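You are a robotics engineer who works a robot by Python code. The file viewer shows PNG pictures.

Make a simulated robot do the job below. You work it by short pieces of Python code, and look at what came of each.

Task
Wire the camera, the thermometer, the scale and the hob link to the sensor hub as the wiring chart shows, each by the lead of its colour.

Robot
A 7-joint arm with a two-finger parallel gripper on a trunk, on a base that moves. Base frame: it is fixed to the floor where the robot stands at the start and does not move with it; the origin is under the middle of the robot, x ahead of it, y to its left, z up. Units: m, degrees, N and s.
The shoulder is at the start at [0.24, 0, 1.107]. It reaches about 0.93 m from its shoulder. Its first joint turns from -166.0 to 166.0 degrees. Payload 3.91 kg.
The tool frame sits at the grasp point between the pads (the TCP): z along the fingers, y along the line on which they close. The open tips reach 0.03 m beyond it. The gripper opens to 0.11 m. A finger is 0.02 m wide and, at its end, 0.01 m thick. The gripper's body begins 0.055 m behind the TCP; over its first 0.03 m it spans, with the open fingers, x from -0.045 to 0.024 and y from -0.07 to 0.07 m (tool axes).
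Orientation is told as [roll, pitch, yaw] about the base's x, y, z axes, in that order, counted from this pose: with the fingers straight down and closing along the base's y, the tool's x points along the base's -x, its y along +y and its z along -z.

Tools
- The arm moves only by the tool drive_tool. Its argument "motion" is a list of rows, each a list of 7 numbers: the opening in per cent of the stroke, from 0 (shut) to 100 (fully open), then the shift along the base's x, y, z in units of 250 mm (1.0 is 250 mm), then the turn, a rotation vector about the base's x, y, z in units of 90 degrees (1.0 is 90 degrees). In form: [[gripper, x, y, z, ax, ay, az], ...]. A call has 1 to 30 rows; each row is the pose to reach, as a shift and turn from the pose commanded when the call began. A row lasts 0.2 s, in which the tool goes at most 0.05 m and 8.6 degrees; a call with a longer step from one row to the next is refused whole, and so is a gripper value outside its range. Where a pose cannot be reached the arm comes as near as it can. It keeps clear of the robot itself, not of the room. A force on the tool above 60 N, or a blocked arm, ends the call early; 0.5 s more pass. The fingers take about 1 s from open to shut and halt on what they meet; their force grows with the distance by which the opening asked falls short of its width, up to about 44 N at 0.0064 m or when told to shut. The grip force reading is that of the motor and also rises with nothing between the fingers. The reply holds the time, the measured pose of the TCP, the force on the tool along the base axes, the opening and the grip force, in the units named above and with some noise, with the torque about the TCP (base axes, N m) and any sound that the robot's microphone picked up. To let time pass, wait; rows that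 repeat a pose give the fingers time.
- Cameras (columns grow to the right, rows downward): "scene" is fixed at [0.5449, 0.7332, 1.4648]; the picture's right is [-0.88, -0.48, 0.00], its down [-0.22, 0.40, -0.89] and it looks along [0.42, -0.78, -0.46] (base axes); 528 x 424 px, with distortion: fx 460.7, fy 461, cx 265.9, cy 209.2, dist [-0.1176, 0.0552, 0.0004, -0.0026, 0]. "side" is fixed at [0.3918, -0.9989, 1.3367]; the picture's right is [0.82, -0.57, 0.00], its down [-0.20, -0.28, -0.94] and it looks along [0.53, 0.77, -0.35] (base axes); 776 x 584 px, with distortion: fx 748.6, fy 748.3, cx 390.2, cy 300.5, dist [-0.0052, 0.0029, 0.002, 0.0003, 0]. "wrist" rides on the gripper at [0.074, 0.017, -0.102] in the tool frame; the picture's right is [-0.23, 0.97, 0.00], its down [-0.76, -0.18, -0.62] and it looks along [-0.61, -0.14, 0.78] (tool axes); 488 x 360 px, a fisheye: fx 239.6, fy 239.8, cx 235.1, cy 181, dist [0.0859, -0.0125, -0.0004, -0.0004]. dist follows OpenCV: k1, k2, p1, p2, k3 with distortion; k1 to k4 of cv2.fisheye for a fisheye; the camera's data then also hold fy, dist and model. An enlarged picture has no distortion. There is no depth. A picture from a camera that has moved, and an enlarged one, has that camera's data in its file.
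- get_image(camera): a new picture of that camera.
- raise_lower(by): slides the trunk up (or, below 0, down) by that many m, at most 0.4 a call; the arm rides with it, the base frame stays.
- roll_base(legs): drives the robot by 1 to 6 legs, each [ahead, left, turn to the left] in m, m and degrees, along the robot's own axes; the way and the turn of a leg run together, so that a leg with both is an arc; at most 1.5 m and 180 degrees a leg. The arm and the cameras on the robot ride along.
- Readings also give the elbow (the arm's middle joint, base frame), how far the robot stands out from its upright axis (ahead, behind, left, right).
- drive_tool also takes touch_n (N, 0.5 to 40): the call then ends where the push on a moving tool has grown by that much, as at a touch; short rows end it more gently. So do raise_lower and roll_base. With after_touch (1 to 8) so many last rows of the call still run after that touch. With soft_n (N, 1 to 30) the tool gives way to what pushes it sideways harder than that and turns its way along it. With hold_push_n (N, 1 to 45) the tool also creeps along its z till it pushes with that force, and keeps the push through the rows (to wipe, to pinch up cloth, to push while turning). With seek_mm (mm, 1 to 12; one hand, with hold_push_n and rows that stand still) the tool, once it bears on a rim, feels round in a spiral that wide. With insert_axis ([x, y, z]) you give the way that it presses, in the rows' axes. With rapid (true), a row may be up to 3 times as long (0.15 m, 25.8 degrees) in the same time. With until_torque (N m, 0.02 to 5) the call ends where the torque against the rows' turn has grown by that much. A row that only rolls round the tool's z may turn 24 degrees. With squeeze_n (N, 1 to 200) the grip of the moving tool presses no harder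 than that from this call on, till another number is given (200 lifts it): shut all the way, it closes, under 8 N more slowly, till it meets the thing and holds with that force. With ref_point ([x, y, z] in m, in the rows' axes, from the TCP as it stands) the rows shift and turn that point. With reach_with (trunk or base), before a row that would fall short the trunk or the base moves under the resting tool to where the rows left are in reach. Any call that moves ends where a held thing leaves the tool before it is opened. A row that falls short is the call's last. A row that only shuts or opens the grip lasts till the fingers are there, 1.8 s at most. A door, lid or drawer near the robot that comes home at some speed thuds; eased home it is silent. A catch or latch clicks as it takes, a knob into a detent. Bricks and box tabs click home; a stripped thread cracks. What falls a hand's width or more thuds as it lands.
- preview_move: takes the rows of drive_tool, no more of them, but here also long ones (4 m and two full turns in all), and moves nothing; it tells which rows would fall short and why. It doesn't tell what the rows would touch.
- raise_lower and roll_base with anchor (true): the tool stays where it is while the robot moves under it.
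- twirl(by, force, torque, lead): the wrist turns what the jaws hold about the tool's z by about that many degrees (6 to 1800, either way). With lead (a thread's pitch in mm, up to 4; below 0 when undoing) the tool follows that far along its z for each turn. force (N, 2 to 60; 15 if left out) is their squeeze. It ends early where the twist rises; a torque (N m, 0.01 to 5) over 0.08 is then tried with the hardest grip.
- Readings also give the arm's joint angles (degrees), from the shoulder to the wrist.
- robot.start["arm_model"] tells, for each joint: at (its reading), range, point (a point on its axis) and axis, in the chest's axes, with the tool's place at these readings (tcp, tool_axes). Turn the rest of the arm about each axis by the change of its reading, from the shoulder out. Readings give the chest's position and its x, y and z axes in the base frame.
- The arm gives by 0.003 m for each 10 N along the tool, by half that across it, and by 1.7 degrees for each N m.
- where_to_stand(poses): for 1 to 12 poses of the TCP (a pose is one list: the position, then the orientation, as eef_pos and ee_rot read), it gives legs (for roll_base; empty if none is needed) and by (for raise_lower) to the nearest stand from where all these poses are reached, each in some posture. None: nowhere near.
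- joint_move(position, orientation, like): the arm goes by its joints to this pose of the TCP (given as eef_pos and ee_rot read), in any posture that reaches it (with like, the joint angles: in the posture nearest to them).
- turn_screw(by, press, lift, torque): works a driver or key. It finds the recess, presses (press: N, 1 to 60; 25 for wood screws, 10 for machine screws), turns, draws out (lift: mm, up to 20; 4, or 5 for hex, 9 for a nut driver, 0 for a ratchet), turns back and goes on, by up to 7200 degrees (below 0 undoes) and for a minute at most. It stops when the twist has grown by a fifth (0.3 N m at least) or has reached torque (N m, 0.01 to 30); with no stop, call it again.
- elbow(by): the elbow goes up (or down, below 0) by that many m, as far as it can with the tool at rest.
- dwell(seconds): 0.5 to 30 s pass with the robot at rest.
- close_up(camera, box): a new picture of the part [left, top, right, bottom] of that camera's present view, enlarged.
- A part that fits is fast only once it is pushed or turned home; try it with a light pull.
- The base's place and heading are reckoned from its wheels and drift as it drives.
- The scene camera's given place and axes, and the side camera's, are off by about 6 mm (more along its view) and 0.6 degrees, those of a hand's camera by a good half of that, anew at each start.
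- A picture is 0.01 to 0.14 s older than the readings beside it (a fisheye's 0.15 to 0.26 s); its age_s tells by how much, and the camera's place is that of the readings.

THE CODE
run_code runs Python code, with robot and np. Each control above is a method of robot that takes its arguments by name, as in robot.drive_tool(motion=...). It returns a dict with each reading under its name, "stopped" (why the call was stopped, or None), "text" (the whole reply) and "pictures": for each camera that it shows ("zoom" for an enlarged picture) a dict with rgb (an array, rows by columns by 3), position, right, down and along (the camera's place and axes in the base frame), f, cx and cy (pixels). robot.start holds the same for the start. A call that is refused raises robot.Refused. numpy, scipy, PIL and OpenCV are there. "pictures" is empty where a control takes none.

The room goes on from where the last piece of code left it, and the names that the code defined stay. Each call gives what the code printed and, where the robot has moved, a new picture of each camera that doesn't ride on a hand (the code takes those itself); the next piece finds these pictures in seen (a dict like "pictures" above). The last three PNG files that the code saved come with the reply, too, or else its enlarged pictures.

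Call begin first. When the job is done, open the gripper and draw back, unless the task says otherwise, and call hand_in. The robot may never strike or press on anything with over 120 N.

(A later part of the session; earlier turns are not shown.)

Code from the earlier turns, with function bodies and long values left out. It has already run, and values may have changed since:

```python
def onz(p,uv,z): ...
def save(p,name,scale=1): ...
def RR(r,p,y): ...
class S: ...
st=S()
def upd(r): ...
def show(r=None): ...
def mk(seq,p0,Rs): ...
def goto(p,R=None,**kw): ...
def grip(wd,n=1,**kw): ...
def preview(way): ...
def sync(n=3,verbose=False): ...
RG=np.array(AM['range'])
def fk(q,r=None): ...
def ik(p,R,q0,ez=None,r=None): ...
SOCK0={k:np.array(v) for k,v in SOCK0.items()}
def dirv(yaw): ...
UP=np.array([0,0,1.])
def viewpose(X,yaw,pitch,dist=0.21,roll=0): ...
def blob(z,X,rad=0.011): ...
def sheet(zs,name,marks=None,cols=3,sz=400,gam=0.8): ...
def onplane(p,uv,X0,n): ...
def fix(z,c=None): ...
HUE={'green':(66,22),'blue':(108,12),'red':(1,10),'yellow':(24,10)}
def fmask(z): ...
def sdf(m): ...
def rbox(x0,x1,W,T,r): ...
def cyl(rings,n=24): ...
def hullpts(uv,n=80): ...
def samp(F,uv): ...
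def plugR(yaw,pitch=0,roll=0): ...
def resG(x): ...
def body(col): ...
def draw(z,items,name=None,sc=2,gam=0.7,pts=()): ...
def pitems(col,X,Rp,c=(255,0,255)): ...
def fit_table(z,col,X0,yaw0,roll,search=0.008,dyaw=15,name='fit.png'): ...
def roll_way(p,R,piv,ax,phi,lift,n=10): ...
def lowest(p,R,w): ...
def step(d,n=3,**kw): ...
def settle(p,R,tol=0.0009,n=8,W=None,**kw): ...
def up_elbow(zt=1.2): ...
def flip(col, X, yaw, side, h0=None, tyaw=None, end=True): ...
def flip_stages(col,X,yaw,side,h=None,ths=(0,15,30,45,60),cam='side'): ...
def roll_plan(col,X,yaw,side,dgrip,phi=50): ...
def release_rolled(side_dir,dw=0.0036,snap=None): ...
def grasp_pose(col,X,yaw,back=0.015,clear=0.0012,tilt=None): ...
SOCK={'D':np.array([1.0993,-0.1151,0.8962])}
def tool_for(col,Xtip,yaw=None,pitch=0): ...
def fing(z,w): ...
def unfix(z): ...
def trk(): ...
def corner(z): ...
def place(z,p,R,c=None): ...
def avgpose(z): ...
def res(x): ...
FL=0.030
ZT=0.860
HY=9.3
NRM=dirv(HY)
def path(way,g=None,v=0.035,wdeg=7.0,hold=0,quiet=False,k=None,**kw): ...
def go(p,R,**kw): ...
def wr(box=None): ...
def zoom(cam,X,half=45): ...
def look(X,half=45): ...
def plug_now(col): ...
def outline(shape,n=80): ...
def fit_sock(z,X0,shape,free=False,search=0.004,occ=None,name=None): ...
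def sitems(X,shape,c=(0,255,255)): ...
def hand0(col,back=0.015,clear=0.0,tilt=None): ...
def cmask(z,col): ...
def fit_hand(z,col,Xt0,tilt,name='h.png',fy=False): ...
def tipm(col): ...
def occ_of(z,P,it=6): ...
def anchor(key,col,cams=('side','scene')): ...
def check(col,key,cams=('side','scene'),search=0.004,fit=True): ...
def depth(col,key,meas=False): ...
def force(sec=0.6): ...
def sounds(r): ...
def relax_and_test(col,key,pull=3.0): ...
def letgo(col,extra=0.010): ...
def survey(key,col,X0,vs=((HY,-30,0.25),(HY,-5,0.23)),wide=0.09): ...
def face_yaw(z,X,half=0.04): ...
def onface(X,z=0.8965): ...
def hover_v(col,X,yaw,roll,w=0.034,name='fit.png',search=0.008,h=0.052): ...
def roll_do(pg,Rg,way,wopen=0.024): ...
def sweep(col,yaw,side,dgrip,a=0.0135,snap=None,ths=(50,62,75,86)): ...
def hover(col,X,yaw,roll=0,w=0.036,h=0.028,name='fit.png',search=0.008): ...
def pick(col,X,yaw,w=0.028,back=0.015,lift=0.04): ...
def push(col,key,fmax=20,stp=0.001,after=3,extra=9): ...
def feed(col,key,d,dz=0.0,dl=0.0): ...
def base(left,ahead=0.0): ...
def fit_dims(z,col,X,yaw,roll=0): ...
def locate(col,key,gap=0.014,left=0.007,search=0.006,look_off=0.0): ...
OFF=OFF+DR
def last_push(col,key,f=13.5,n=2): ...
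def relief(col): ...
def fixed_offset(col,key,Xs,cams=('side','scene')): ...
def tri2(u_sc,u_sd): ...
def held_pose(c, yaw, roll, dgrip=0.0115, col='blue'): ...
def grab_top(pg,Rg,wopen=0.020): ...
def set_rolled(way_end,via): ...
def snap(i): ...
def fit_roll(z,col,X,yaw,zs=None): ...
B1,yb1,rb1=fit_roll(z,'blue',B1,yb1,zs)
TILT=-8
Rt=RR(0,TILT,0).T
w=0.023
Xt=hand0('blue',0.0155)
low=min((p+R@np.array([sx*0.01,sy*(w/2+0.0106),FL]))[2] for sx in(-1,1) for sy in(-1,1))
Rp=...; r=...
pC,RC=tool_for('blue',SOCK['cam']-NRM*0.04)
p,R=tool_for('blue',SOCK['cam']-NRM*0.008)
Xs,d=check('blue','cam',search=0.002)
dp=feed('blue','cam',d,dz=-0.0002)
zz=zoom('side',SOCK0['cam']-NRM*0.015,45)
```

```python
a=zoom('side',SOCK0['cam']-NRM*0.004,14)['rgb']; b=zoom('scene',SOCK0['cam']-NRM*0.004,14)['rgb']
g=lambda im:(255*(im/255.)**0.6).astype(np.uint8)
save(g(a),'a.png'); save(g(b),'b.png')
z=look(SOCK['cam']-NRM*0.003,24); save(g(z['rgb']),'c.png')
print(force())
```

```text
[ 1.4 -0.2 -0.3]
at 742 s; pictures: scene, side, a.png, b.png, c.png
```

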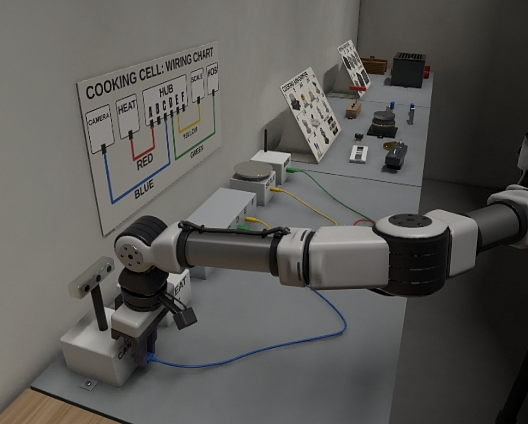

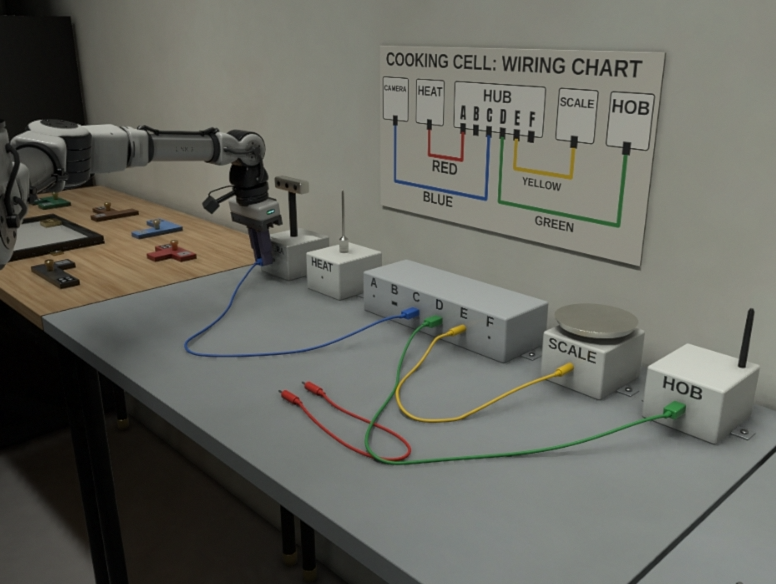

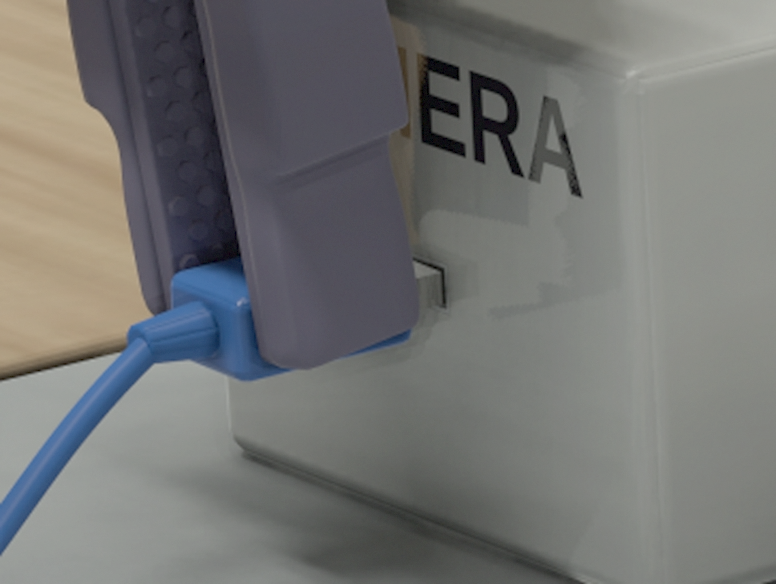

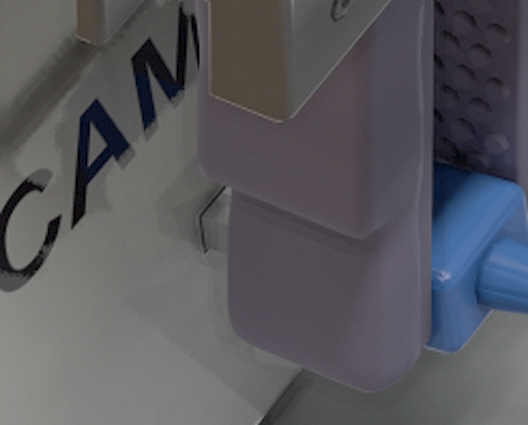

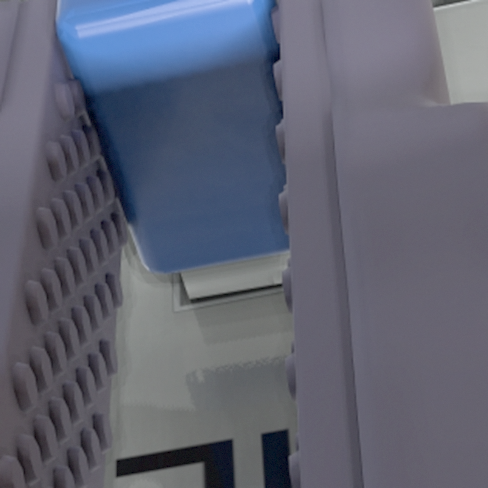

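```python
ok=push('blue','cam'); print(ok)
```

```text
depth 3.8 2.8 F [ 0.9 -0.1 -1.8] []
depth 4.8 2.8 F [-3.3 -1.3  0.1] []
depth 5.8 3.0 F [-6.3 -1.4 -0.5] []
depth 6.8 3.4 F [-7.6 -1.8 -0.9] []
depth 7.8 3.8 F [-8.4 -1.4 -0.7] []
depth 8.8 5.0 F [-10.8  -3.1  -0.3] []
depth 9.8 5.3 F [-11.9  -3.1  -0.8] []
depth 10.8 7.5 F [-9.7 -1.5 -0.8] []
depth 11.8 8.7 F [-9.5 -2.7 -1.2] ['heard: snap']
depth 12.8 8.9 F [-10.   -3.   -0.6] []
depth 13.8 9.1 F [-12.6  -3.2  -0.5] []
depth 14.8 9.1 F [-14.7  -2.9  -0.4] []
True
at 753 s; pictures: scene, side
```

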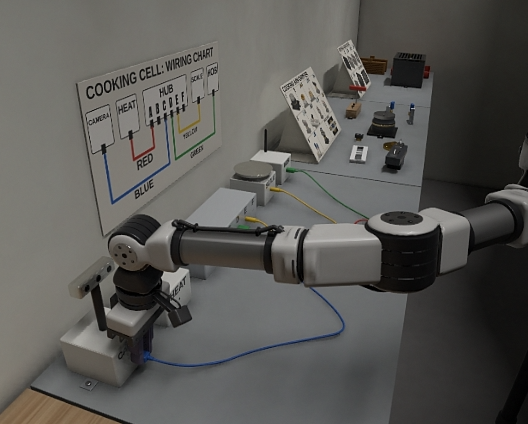

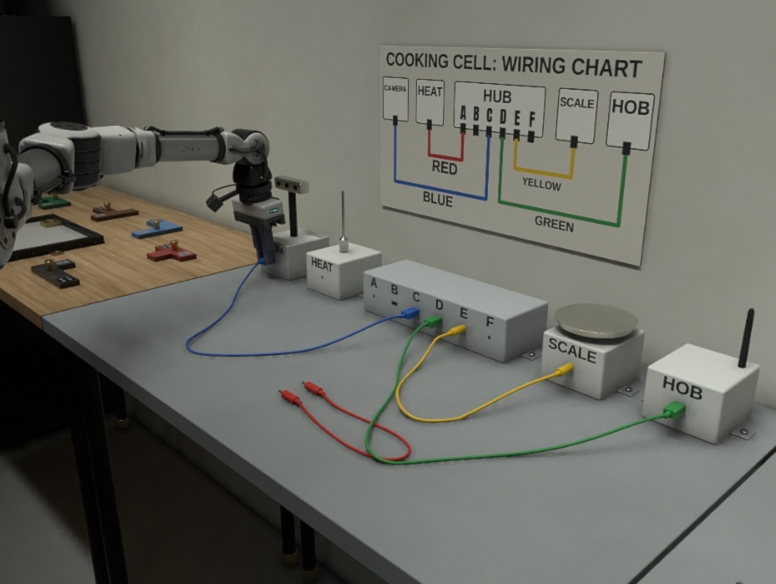

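```python
relax_and_test('blue','cam',pull=2.5); letgo('blue')
a=zoom('side',SOCK0['cam']-NRM*0.015,22)['rgb']; b=zoom('scene',SOCK0['cam']-NRM*0.015,22)['rgb']
save(g(a),'a.png'); save(g(b),'b.png'); show()
```

```text
relaxed 8.7 8.6 [ 0.4 -2.8 -0.6]
pull 8.1 8.5 [ 3.5 -1.8 -0.6] []
reseat 8.8 [-5.5 -2.9  0.2] []
ease 8.7 [ 0.1 -0.4 -0.4]
open 0.0257 []
None []
t 765.2 pos [0.9838, 0.3352, 0.9747] rot [-0.1, -8.0, 9.4] F [1.0, -1.4, -0.7] M [0.01, 0.0, 0.01] w 0.0257 gf 0.1 
   q [-60.6, 98.7, 98.2, 61.7, -101.6, -79.0, -0.2] elb [0.6085, 0.2386, 1.1878] stop None
   >> joints allow a turn about the tool's z of: [170.0, -170.0]
at 765 s; pictures: scene, side, a.png, b.png
```

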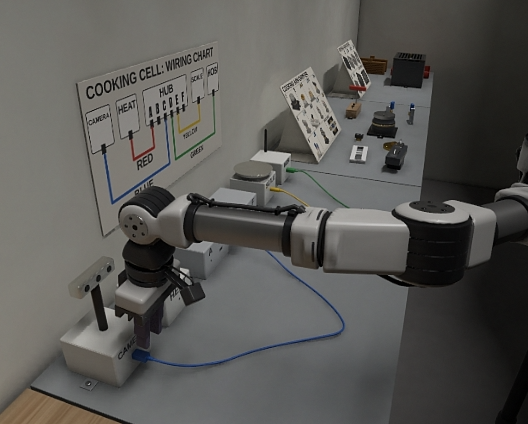

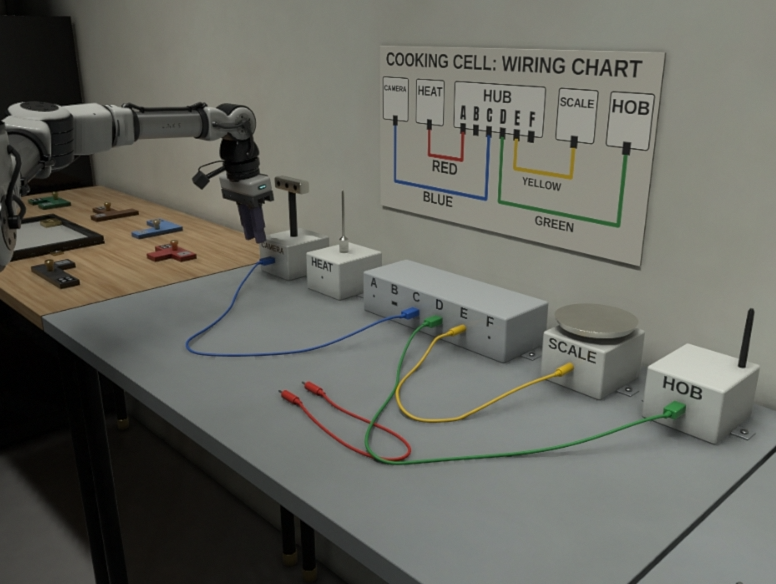

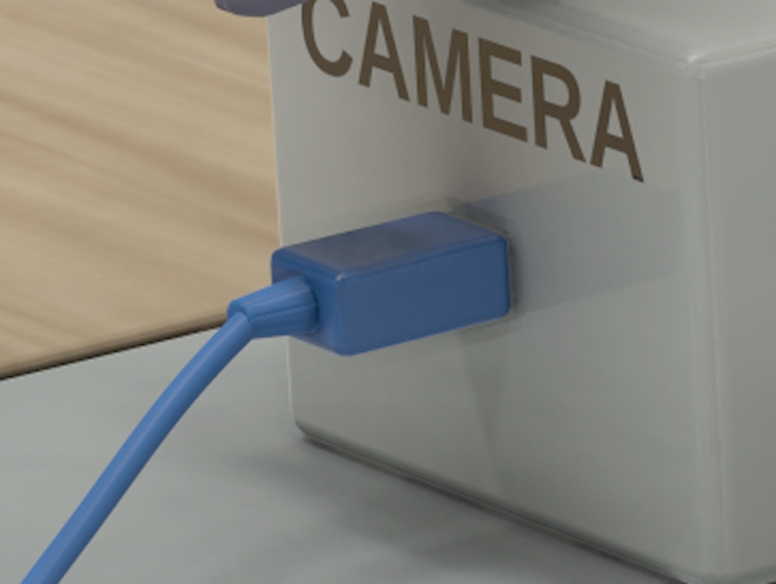

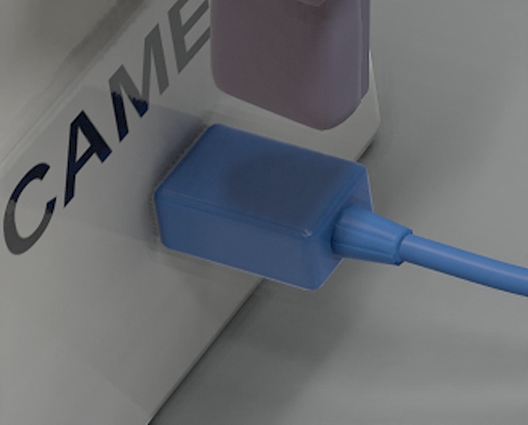

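```python
print({k:v.round(4) for k,v in SOCK.items()}); print({k:v.round(4) for k,v in SOCK0.items()}); print(OFF, HUE)
r=path([(st.cp-NRM*0.05+UP*0.02,st.cR),(np.array([0.86,0.10,1.03]),RR(0,-10,30))],touch_n=None) if False else None
r=path([(st.cp-NRM*0.05+UP*0.02,st.cR),(np.array([0.86,0.10,1.03]),RR(0,-10,30))])
zz=zoom('side',np.array([0.83,-0.22,ZT])-OFF,130); save(g(zz['rgb']),'a.png')
```

```text
{'D': array([ 1.0996, -0.1141,  0.8965]), 'F': array([ 1.1165, -0.2161,  0.8955]), 'scale': array([ 1.1391, -0.3591,  0.8965]), 'hob': array([ 1.1648, -0.5163,  0.8962]), 'E': array([ 1.1072, -0.1644,  0.8965]), 'C': array([ 1.0907, -0.063 ,  0.8972]), 'A': array([1.0736, 0.0409, 0.8965]), 'cam': array([1.0249, 0.3412, 0.8965]), 'heat': array([1.0503, 0.183 , 0.8965])}
{'A': array([1.0634, 0.0321, 0.8916]), 'B': array([ 1.0717, -0.0188,  0.8912]), 'C': array([ 1.0798, -0.0699,  0.8913]), 'D': array([ 1.0878, -0.1211,  0.892 ]), 'E': array([ 1.0958, -0.1717,  0.8915]), 'F': array([ 1.1042, -0.2231,  0.8917]), 'cam': array([1.0177, 0.3342, 0.8895]), 'heat': array([1.0413, 0.1765, 0.8909]), 'scale': array([ 1.1267, -0.3663,  0.8948]), 'hob': array([ 1.147 , -0.5253,  0.8965])}
[0.0118 0.007  0.0045] {'green': (66, 22), 'blue': (108, 12), 'red': (1, 10), 'yellow': (24, 10)}
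t 767.6 pos [0.86, 0.1014, 1.0306] rot [-0.2, -10.0, 30.3] F [-1.1, 0.0, -0.3] M [-0.02, -0.01, 0.0] w 0.0257 gf 0.1 
   q [-76.5, 107.4, 85.6, 119.8, -98.2, -80.5, -65.3] elb [0.5114, 0.2558, 1.2539] stop None
   >> joints allow a turn about the tool's z of: [230.0, -100.0]
at 768 s; pictures: scene, side, a.png
```

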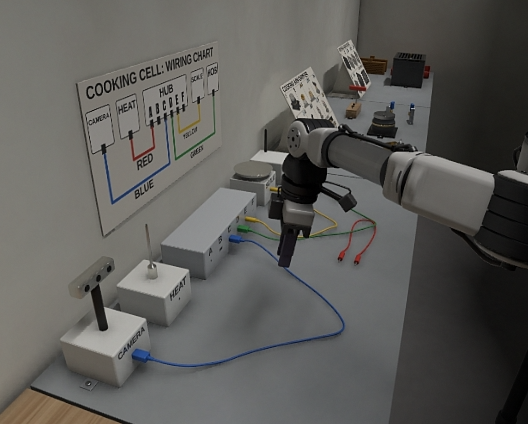

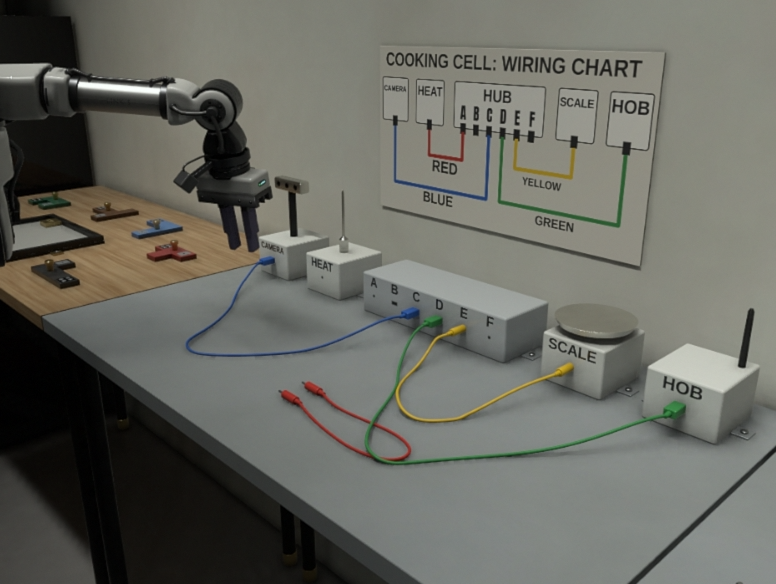

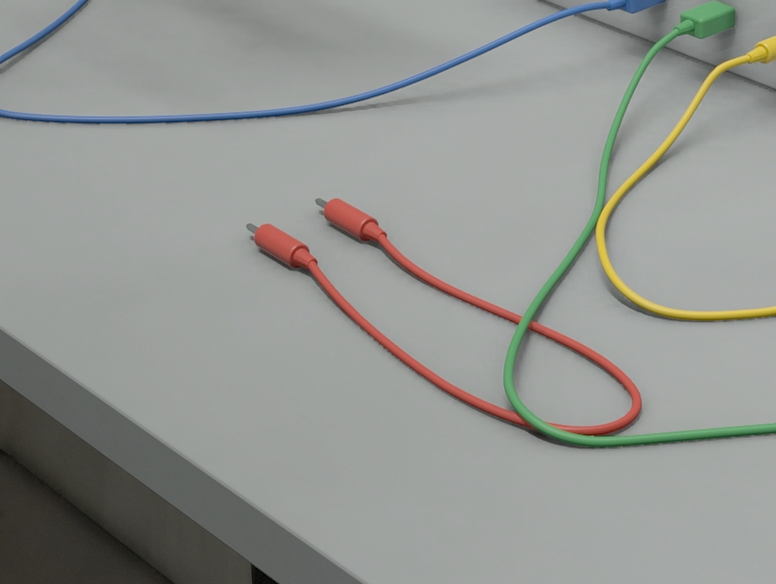

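```python
TILT=-10
for uv in [(326,205),(372,229),(256,232),(302,258)]:
    print(onz(zz,np.array(uv,float),ZT-OFF[2]+0.006)+OFF)
q=st.last['joint angles']
X1=np.array([0.838,-0.148,ZT+0.006])
p,R=grasp_pose('red',X1,97,back=0.016)
for ez in (None,1.15,1.25,1.35):
    print(ik(p,R,q,ez))
preview([(np.array([0.84,-0.05,1.0]),RR(0,-10,65)),(p+UP*0.05,R),(p,R)])
print(RG)
```

```text
[ 0.8423 -0.1398  0.866 ]
[ 0.8481 -0.1738  0.866 ]
[ 0.8024 -0.1461  0.866 ]
[ 0.8079 -0.1808  0.866 ]
(array([ -22.4,  122.1,  120.8,  121.3, -105.6,  -59.6, -172. ]), 0.0, array([0.735, 0.057, 1.319]))
(array([ -22.5,  122. ,  120.7,  121.3, -105.5,  -59.7, -172. ]), 0.0, array([0.735, 0.057, 1.319]))
(array([ -22.4,  122. ,  120.7,  121.3, -105.6,  -59.7, -172. ]), 0.0, array([0.735, 0.057, 1.319]))
(array([ -21. ,  124. ,  122.8,  121.3, -107.3,  -57.5, -171.2]), 0.0, array([0.733, 0.047, 1.329]))
every row is in reach
[[-164.  164.]
 [ -66.  124.]
 [-147.  147.]
 [   2.  147.]
 [-164.  164.]
 [-115.  115.]
 [-172.  172.]]
at 768 s; pictures: scene, side
```

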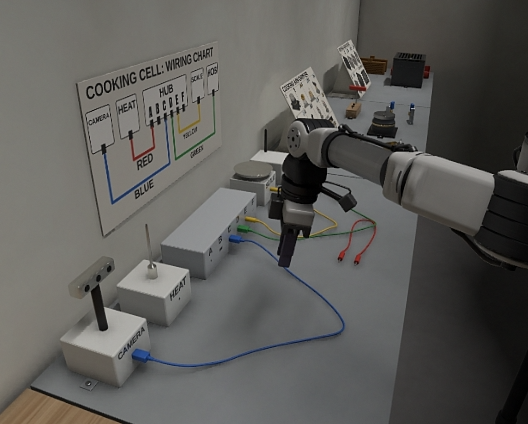

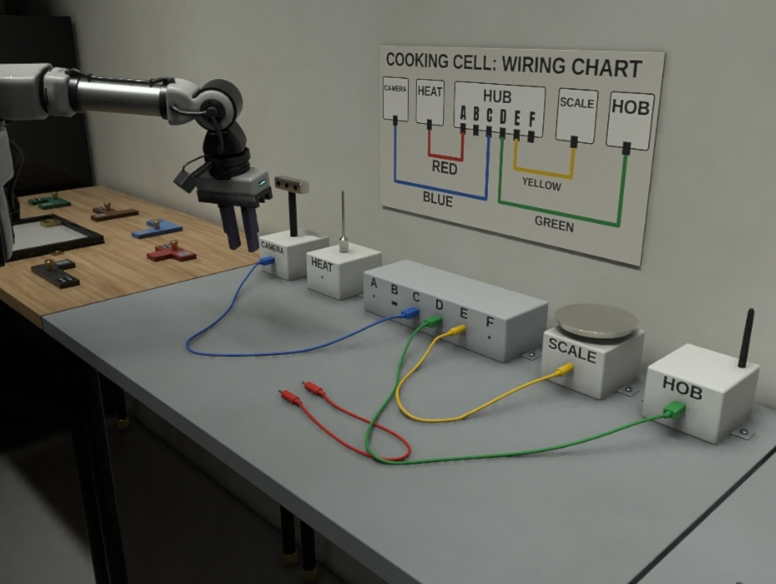

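```python
X1=np.array([0.843,-0.145,ZT+0.006]); X2=np.array([0.803,-0.150,ZT+0.006])
targets={'r1':grasp_pose('red',X1,100,back=0.016),'r2':grasp_pose('red',X2,100,back=0.016),
 'A':(SOCK['A']-NRM*0.03+UP*0.022,RR(0,-10,HY)),'heat':(SOCK['heat']-NRM*0.03+UP*0.022,RR(0,-10,HY))}
q=np.array(st.last['joint angles'])
seeds={'cur':q,'nonflip':q*[1,1,1,1,1,-1,1]+[0,0,0,0,180,0,180],'mirror':q*[-1,1,-1,1,-1,1,-1]}
for s,q0 in seeds.items():
    print(s,q0)
    for k,(p,R) in targets.items():
        print('  ',k,*ik(p,R,q0))
print(robot.start['arm_model'])
```

```text
cur [-76.5 107.4  85.6 119.8 -98.2 -80.5 -65.3]
   r1 [ -21.   124.   123.4  119.9 -108.6  -57.5 -172. ] 0.0004 [0.733 0.048 1.328]
   r2 [ -23.5  124.   121.   124.3 -109.2  -57.7 -172. ] 0.0104 [0.727 0.059 1.329]
   A [-45.3  94.6  98.2  87.4 -88.2 -74.6 -42.7] 0.0 [0.687 0.189 1.167]
   heat [-56.4  93.4  97.4  81.2 -90.3 -74.1 -25. ] 0.0 [0.631 0.23  1.16 ]
nonflip [-76.5 107.4  85.6 119.8  81.8  80.5 114.7]
   r1 [-32.7  97.6 102.3 120.   90.   85.6   2.9] 0.0 [0.74  0.131 1.183]
   r2 [-33.7  97.7 102.2 127.   90.5  85.6  -3. ] 0.0 [0.736 0.136 1.184]
   A [-45.3  94.6  98.2  87.4  91.8  74.6 137.3] 0.0 [0.687 0.19  1.167]
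   heat [-56.4  93.4  97.4  81.2  89.7  74.1 155. ] 0.0 [0.631 0.23  1.16 ]
mirror [ 76.5 107.4 -85.6 119.8  98.2 -80.5  65.3]
   r1 [ 85.5  90.2 -97.8 120.   94.7 -77.6 -57.2] 0.0 [ 0.572 -0.425  1.14 ]
   r2 [ 91.2  91.5 -98.9 126.9  94.2 -76.3 -56.2] 0.0 [ 0.538 -0.435  1.147]
   A [ 41.1  94.7 -98.3  87.4  87.8 -75.   47.2] 0.0 [ 0.776 -0.242  1.168]
   heat [ 23.9  94.3 -98.4  81.2  87.  -77.   58.2] 0.0 [ 0.808 -0.14   1.165]
{'at': [-18.26, 115.18, 53.88, 121.57, 48.71, 103.39, 63.32], 'range': [[-164.0, 164.0], [-66.0, 124.0], [-147.0, 147.0], [2.0, 147.0], [-164.0, 164.0], [-115.0, 115.0], [-172.0, 172.0]], 'point': [[0.1, 0.0, 0.1], [0.1, 0.0, 0.0], [0.1928, 0.0306, 0.0459], [0.4099, 0.0723, 0.172], [0.3857, -0.0349, 0.2213], [0.2787, -0.2477, 0.2781], [0.2786, -0.2477, 0.2081]], 'axis': [[0.0, 0.0, -1.0], [0.3134, -0.9496, 0.0], [0.8594, 0.2836, 0.4254], [0.5111, -0.4521, -0.7311], [-0.4371, -0.869, 0.2318], [0.8933, -0.4494, -0.0002], [-0.0002, 0.0, -1.0]], 'slides': [False, False, False, False, False, False, False], 'tcp': [0.2786, -0.2477, 0.0731], 'tool_axes': [[-1.0, 0.0005, 0.0002], [0.0005, 1.0, 0.0], [-0.0002, 0.0, -1.0]]}
at 768 s; pictures: none, as the robot has not moved
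```

```python
r=path([(np.array([0.82,-0.10,1.08]),RR(0,-10,55))])
q=np.array(st.last['joint angles'])
p=np.array([0.84,-0.15,1.08]); R=RR(0,-10,100)
qq,e,el=ik(p,R,q*[1,1,1,1,1,-1,1]+[0,0,0,0,180,0,140]); print(qq,e,el)
for t in np.linspace(0,1,7):
    a,B,pts=fk(q+(qq-q)*t); print(a.round(3),B[:,2].round(2),pts[3].round(3))
```

```text
t 769.5 pos [0.8208, -0.1008, 1.0791] rot [0.2, -10.1, 55.0] F [0.7, 0.1, -0.3] M [-0.03, -0.01, -0.02] w 0.0257 gf 0.0 
   q [-52.5, 110.7, 75.0, 128.2, -107.0, -94.0, -123.5] elb [0.6391, 0.1972, 1.2761] stop None
   >> joints allow a turn about the tool's z of: [300.0, -50.0]
[-39.8 112.5  80.5 118.3  67.5  97.1   9.8] 0.0 [0.694 0.143 1.284]
[ 0.821 -0.1    1.08 ] [ 0.1   0.14 -0.98] [0.639 0.194 1.277]
[ 0.944 -0.184  1.135] [ 0.66 -0.22 -0.72] [0.649 0.187 1.278]
[ 0.968 -0.277  1.234] [ 0.73 -0.64 -0.23] [0.659 0.179 1.279]
[ 0.891 -0.35   1.274] [ 0.32 -0.95 -0.04] [0.668 0.17  1.28 ]
[ 0.802 -0.356  1.213] [-0.15 -0.93 -0.34] [0.677 0.162 1.282]
[ 0.786 -0.278  1.113] [-0.26 -0.5  -0.82] [0.686 0.153 1.283]
[ 0.84 -0.15  1.08] [-0.03  0.17 -0.99] [0.694 0.143 1.284]
at 769 s; pictures: scene, side
```

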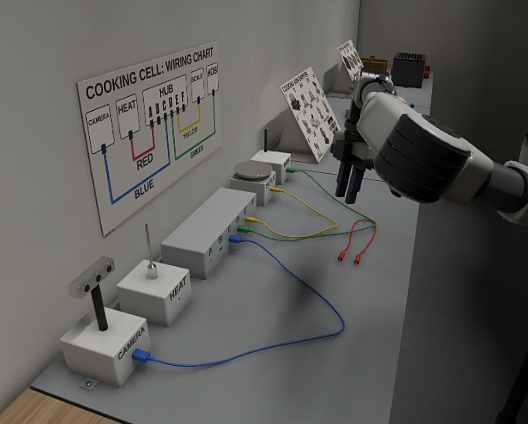

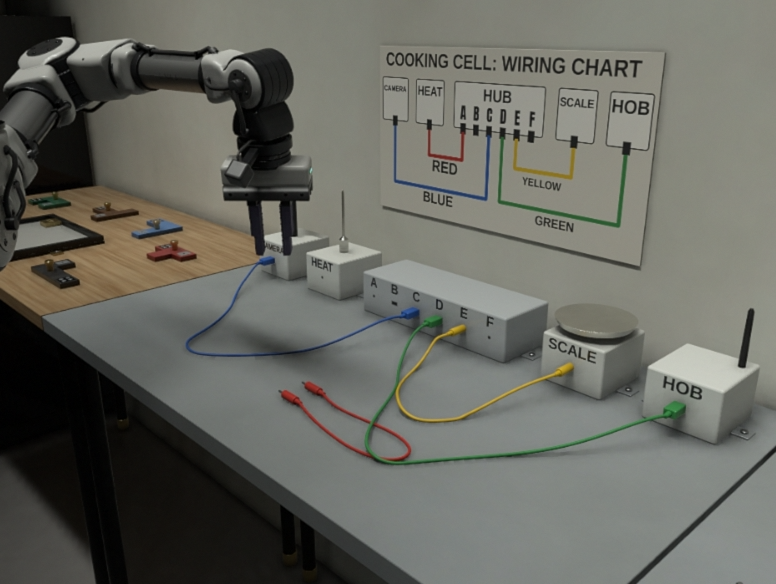

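```python
try:
    r=upd(robot.joint_move(position=[float(x) for x in p],orientation=[0,-10,100],like=[float(x) for x in qq])); sync(1); show(r)
except robot.Refused as e:
    print('refused',e)
```

```text
t 774.6 pos [0.8405, -0.1495, 1.0814] rot [-0.1, -9.9, 100.1] F [0.4, 0.3, 0.5] M [-0.03, 0.02, -0.02] w 0.0257 gf 0.1 
   q [-39.9, 113.0, 80.9, 118.3, 67.4, 96.5, 10.0] elb [0.6939, 0.1423, 1.287] stop None
at 775 s; pictures: scene, side
```

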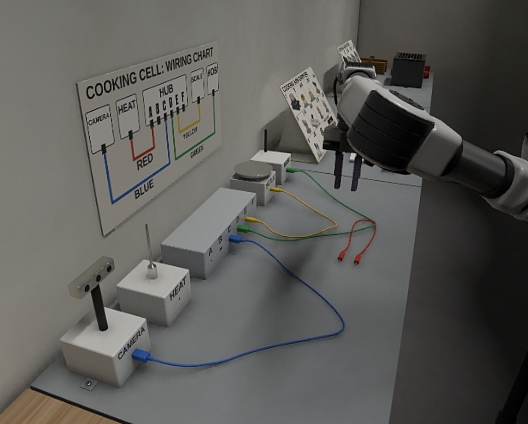

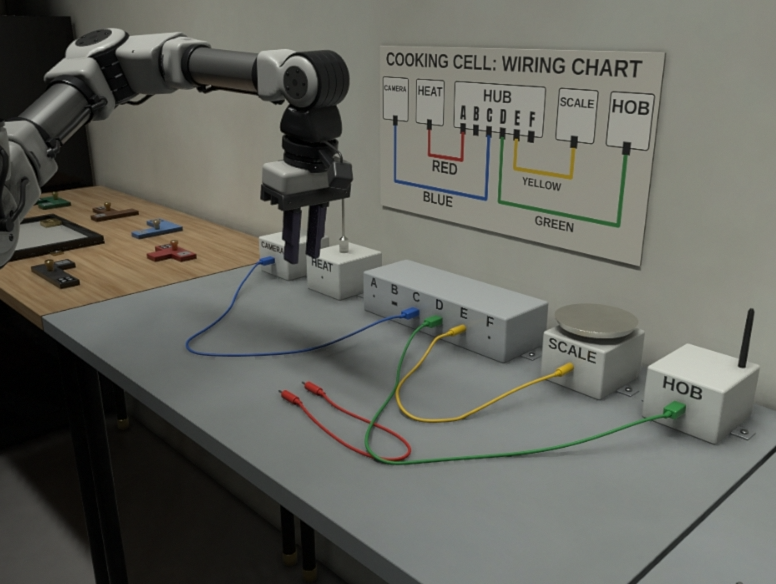

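```python
Xr,yr=hover('red',np.array([0.843,-0.142,ZT+0.006]),100,search=0.009); show()
```

```text
red front [ 0.8386 -0.15    0.866 ] yaw 97.8 median px 1.09
t 777.2 pos [0.8454, -0.1665, 0.9202] rot [0.1, -10.1, 100.0] F [0.1, -0.3, 0.3] M [0.04, -0.01, 0.0] w 0.0358 gf 0.1 
   q [-33.0, 101.8, 100.4, 120.6, 85.5, 85.3, 3.5] elb [0.7373, 0.1265, 1.2112] stop None
   >> mean force: [-0.02, 0.09, 0.01]
at 777 s; pictures: scene, side, fit.png
```

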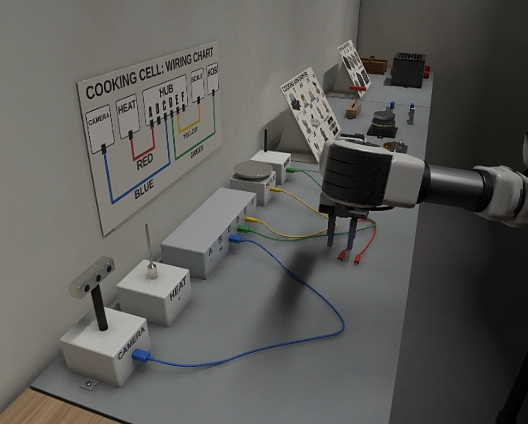

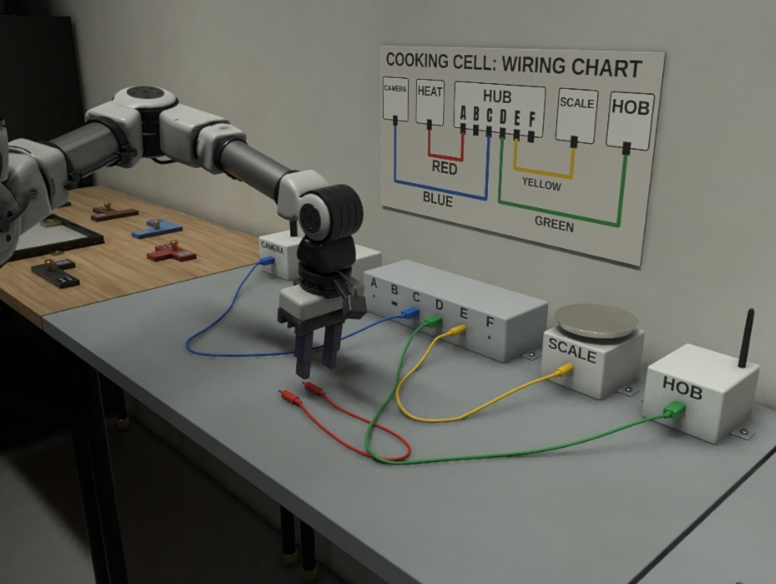

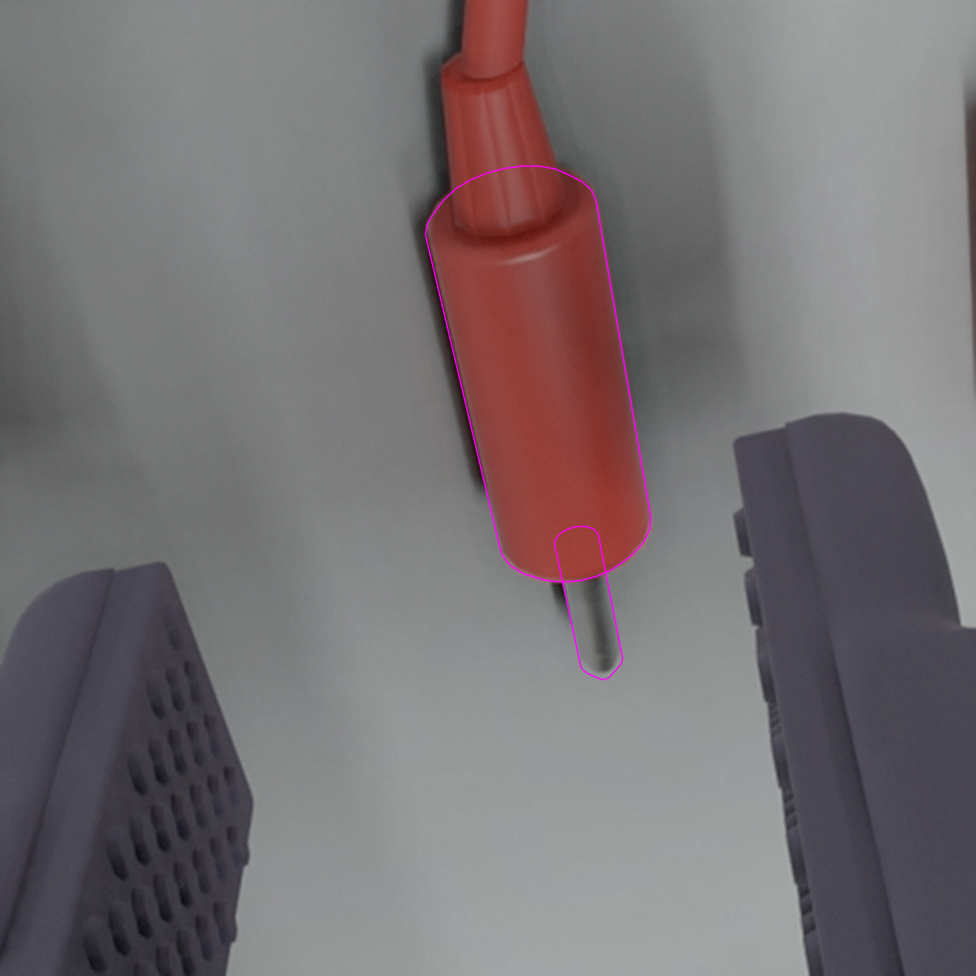

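```python
Xr2,yr2=hover('red',Xr,yr,search=0.003,w=0.030,h=0.02)
if np.linalg.norm(Xr2-Xr)<0.002 and abs(yr2-yr)<3:
    print(pick('red',Xr2,yr2,w=0.024,back=0.016,lift=0.02))
show()
```

```text
red front [ 0.8379 -0.1506  0.866 ] yaw 98.0 median px 0.67
touch True z 0.8909 aim 0.8913
held 0.0101 44.3
None 0.0101
in hand [-0.0165  0.      0.0286] shift [0.0123 0.    ]
True
t 784.6 pos [0.8402, -0.1729, 0.9108] rot [-0.1, -10.1, 97.6] F [-0.1, -0.2, -0.2] M [-0.01, 0.0, 0.01] w 0.0101 gf 44.0 
   q [-32.1, 101.2, 101.5, 121.4, 86.9, 84.5, 4.0] elb [0.7391, 0.1265, 1.202] stop None
   >> mean force: [0.13, 0.24, -0.29]
at 785 s; pictures: scene, side, fit.png, h.png
```

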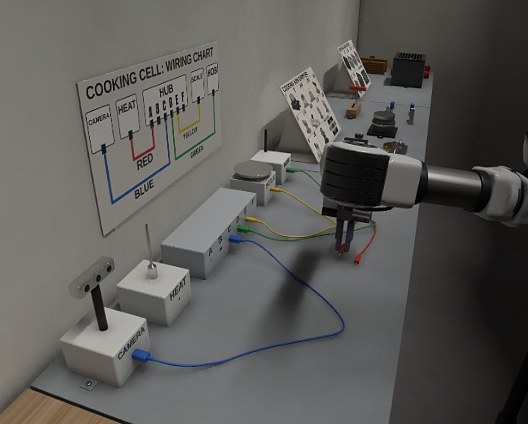

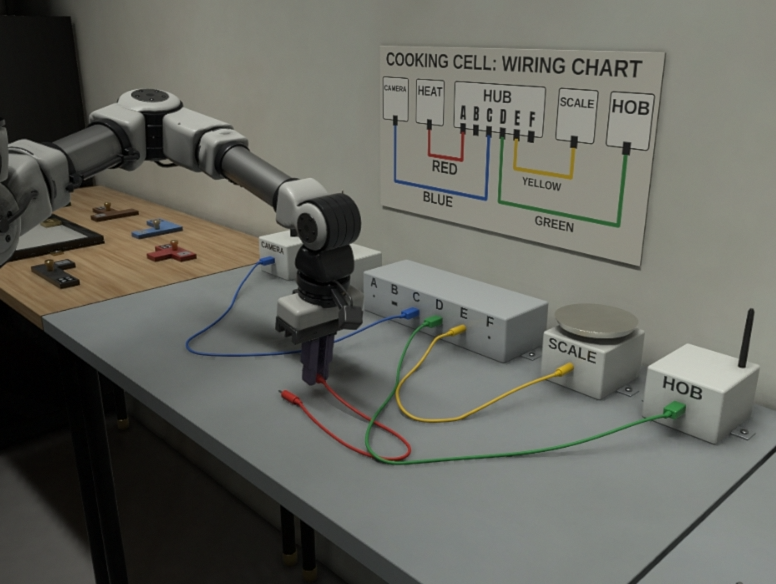

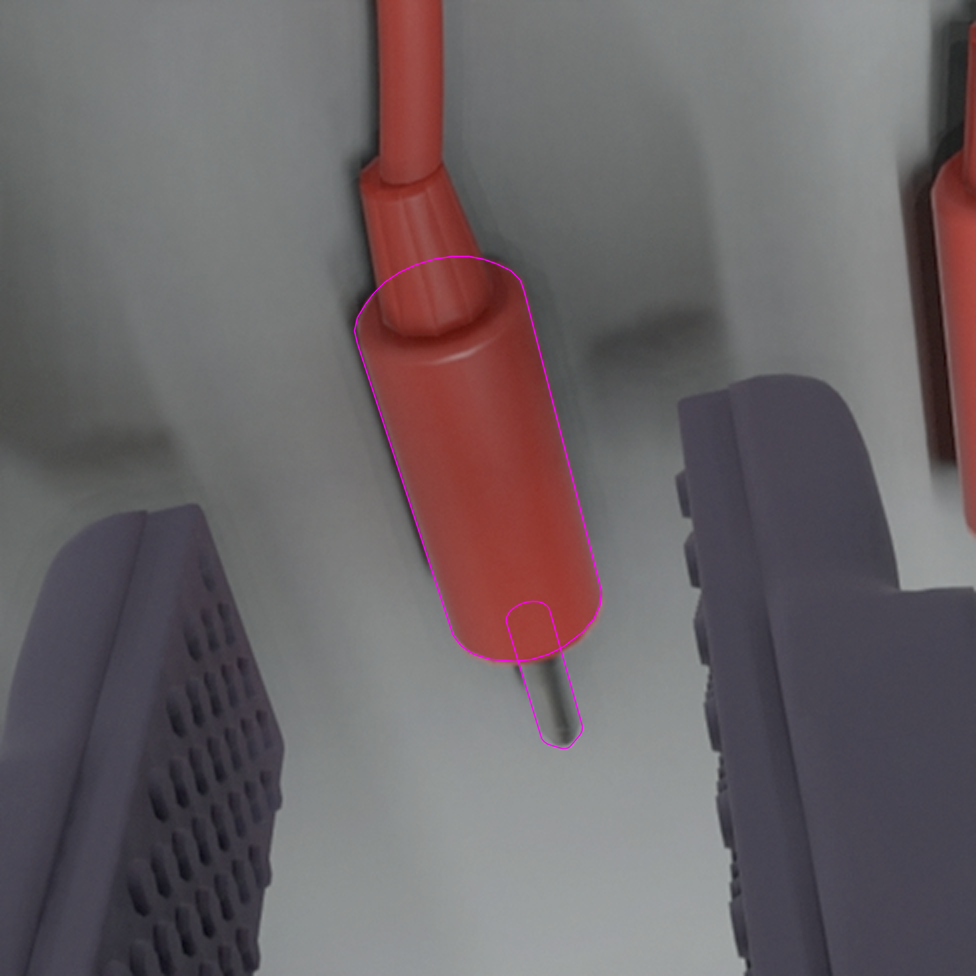

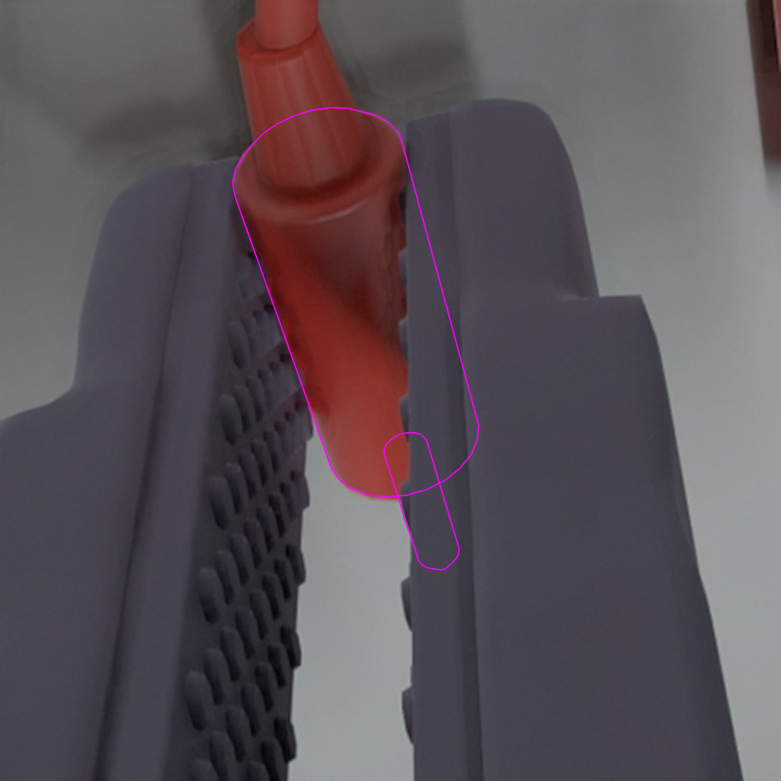

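```python
r=path([(np.array([0.845,-0.10,0.925]),RR(0,-10,92)),(np.array([0.875,-0.03,0.935]),RR(0,-10,70))],v=0.012,touch_n=3)
zz=zoom('side',np.array([0.86,-0.18,ZT])-OFF,150); save(g(zz['rgb']),'a.png')
```

```text
t 791.1 pos [0.8746, -0.0292, 0.9357] rot [0.2, -10.3, 70.2] F [-0.8, 0.9, -0.3] M [0.01, 0.01, -0.02] w 0.0101 gf 43.6 
   q [-53.1, 104.4, 99.2, 121.9, 90.3, 81.2, 51.0] elb [0.6443, 0.2102, 1.2291] stop None
   >> joints allow a turn about the tool's z of: [120.0, -220.0]
at 792 s; pictures: scene, side, a.png
```

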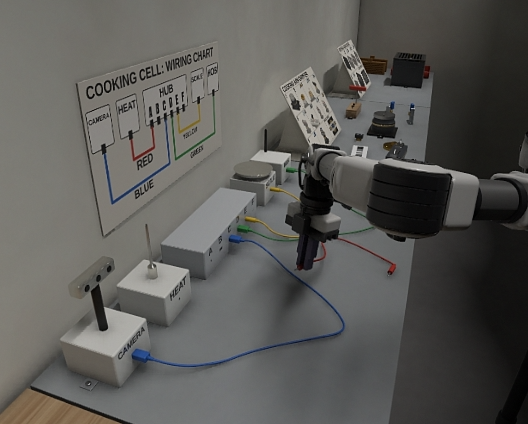

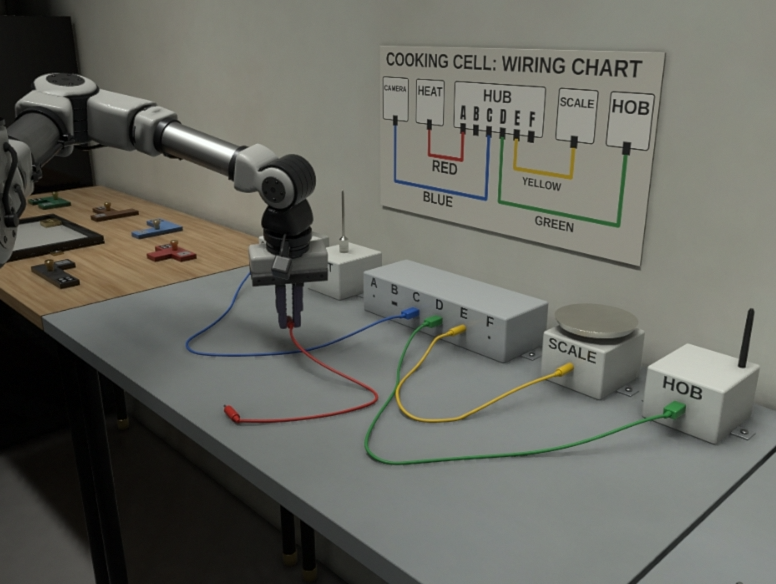

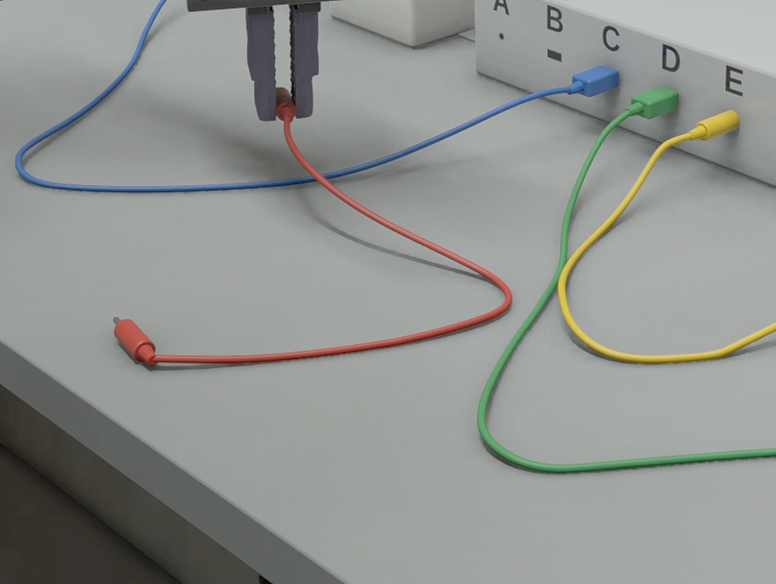

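```python
def T2(zz,uv,h=0.0): return onz(zz,np.array(uv,float),ZT-OFF[2]+h)+OFF
e1,e2=T2(zz,(0,338)),T2(zz,(360,583)); print(e1,e2,e1@NRM,e2@NRM)
f1,f2=T2(zz,(120,324),0.006),T2(zz,(150,358),0.006); print(f1,f2,f1@NRM,f2@NRM)
EDGE=(e1@NRM+e2@NRM)/2
r=path([(np.array([0.93,0.02,0.940]),RR(0,-10,65))],v=0.012,touch_n=3)
zz=zoom('side',np.array([0.84,-0.12,ZT])-OFF,150); save(g(zz['rgb']),'a.png')
```

```text
[ 0.6704 -0.1109  0.86  ] [ 0.7204 -0.3964  0.86  ] 0.6436219795727744 0.6468159975058448
[ 0.7229 -0.1423  0.866 ] [ 0.7212 -0.1838  0.866 ] 0.6903972998647341 0.6820608655258715
t 795.0 pos [0.9299, 0.0196, 0.9392] rot [0.2, -9.9, 65.2] F [-1.0, -0.6, -0.4] M [-0.01, -0.04, 0.01] w 0.0101 gf 43.9 
   q [-53.3, 103.3, 99.8, 110.2, 90.0, 80.2, 67.7] elb [0.6414, 0.2114, 1.2224] stop None
   >> joints allow a turn about the tool's z of: [100.0, -240.0]
at 795 s; pictures: scene, side, a.png
```

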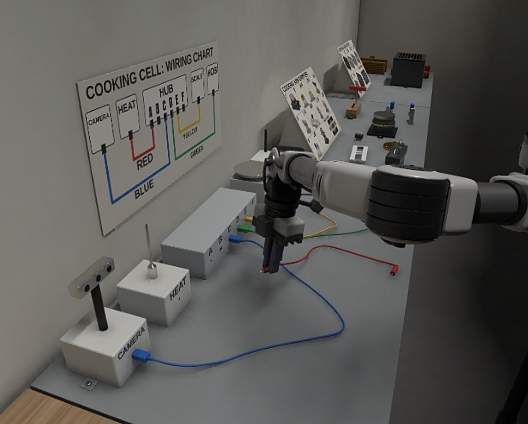

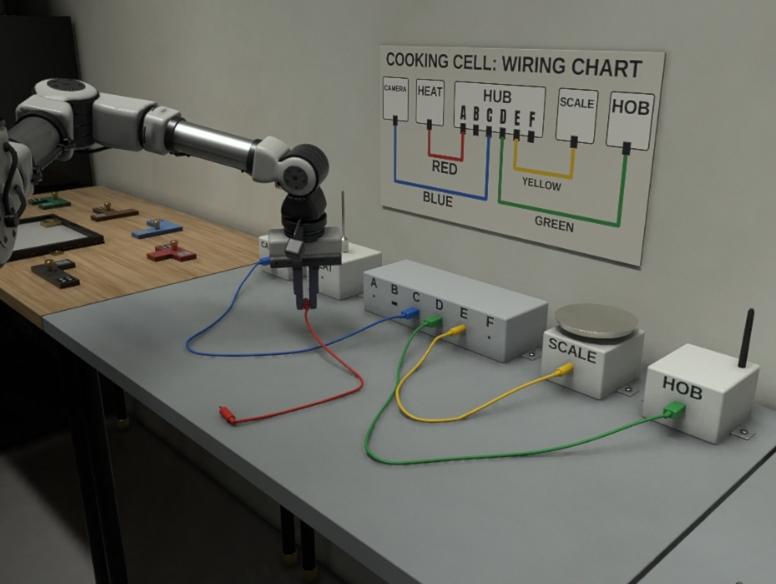

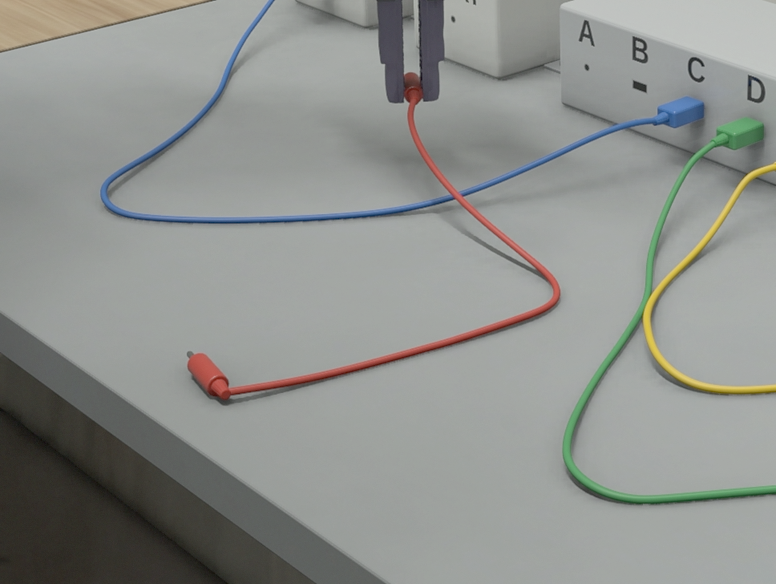

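```python
r=path([(np.array([1.01,0.05,0.945]),RR(0,-10,58))],v=0.010,touch_n=3)
zz=zoom('side',np.array([0.84,-0.10,ZT])-OFF,150); save(g(zz['rgb']),'a.png')
```

```text
t 798.8 pos [1.0095, 0.0513, 0.9451] rot [0.1, -10.0, 57.9] F [-0.5, -0.9, -0.3] M [0.01, 0.01, -0.02] w 0.0101 gf 43.6 
   q [-46.7, 101.1, 100.4, 92.4, 89.2, 79.9, 86.0] elb [0.6779, 0.1908, 1.2062] stop None
   >> joints allow a turn about the tool's z of: [80.0, -260.0]
at 799 s; pictures: scene, side, a.png
```

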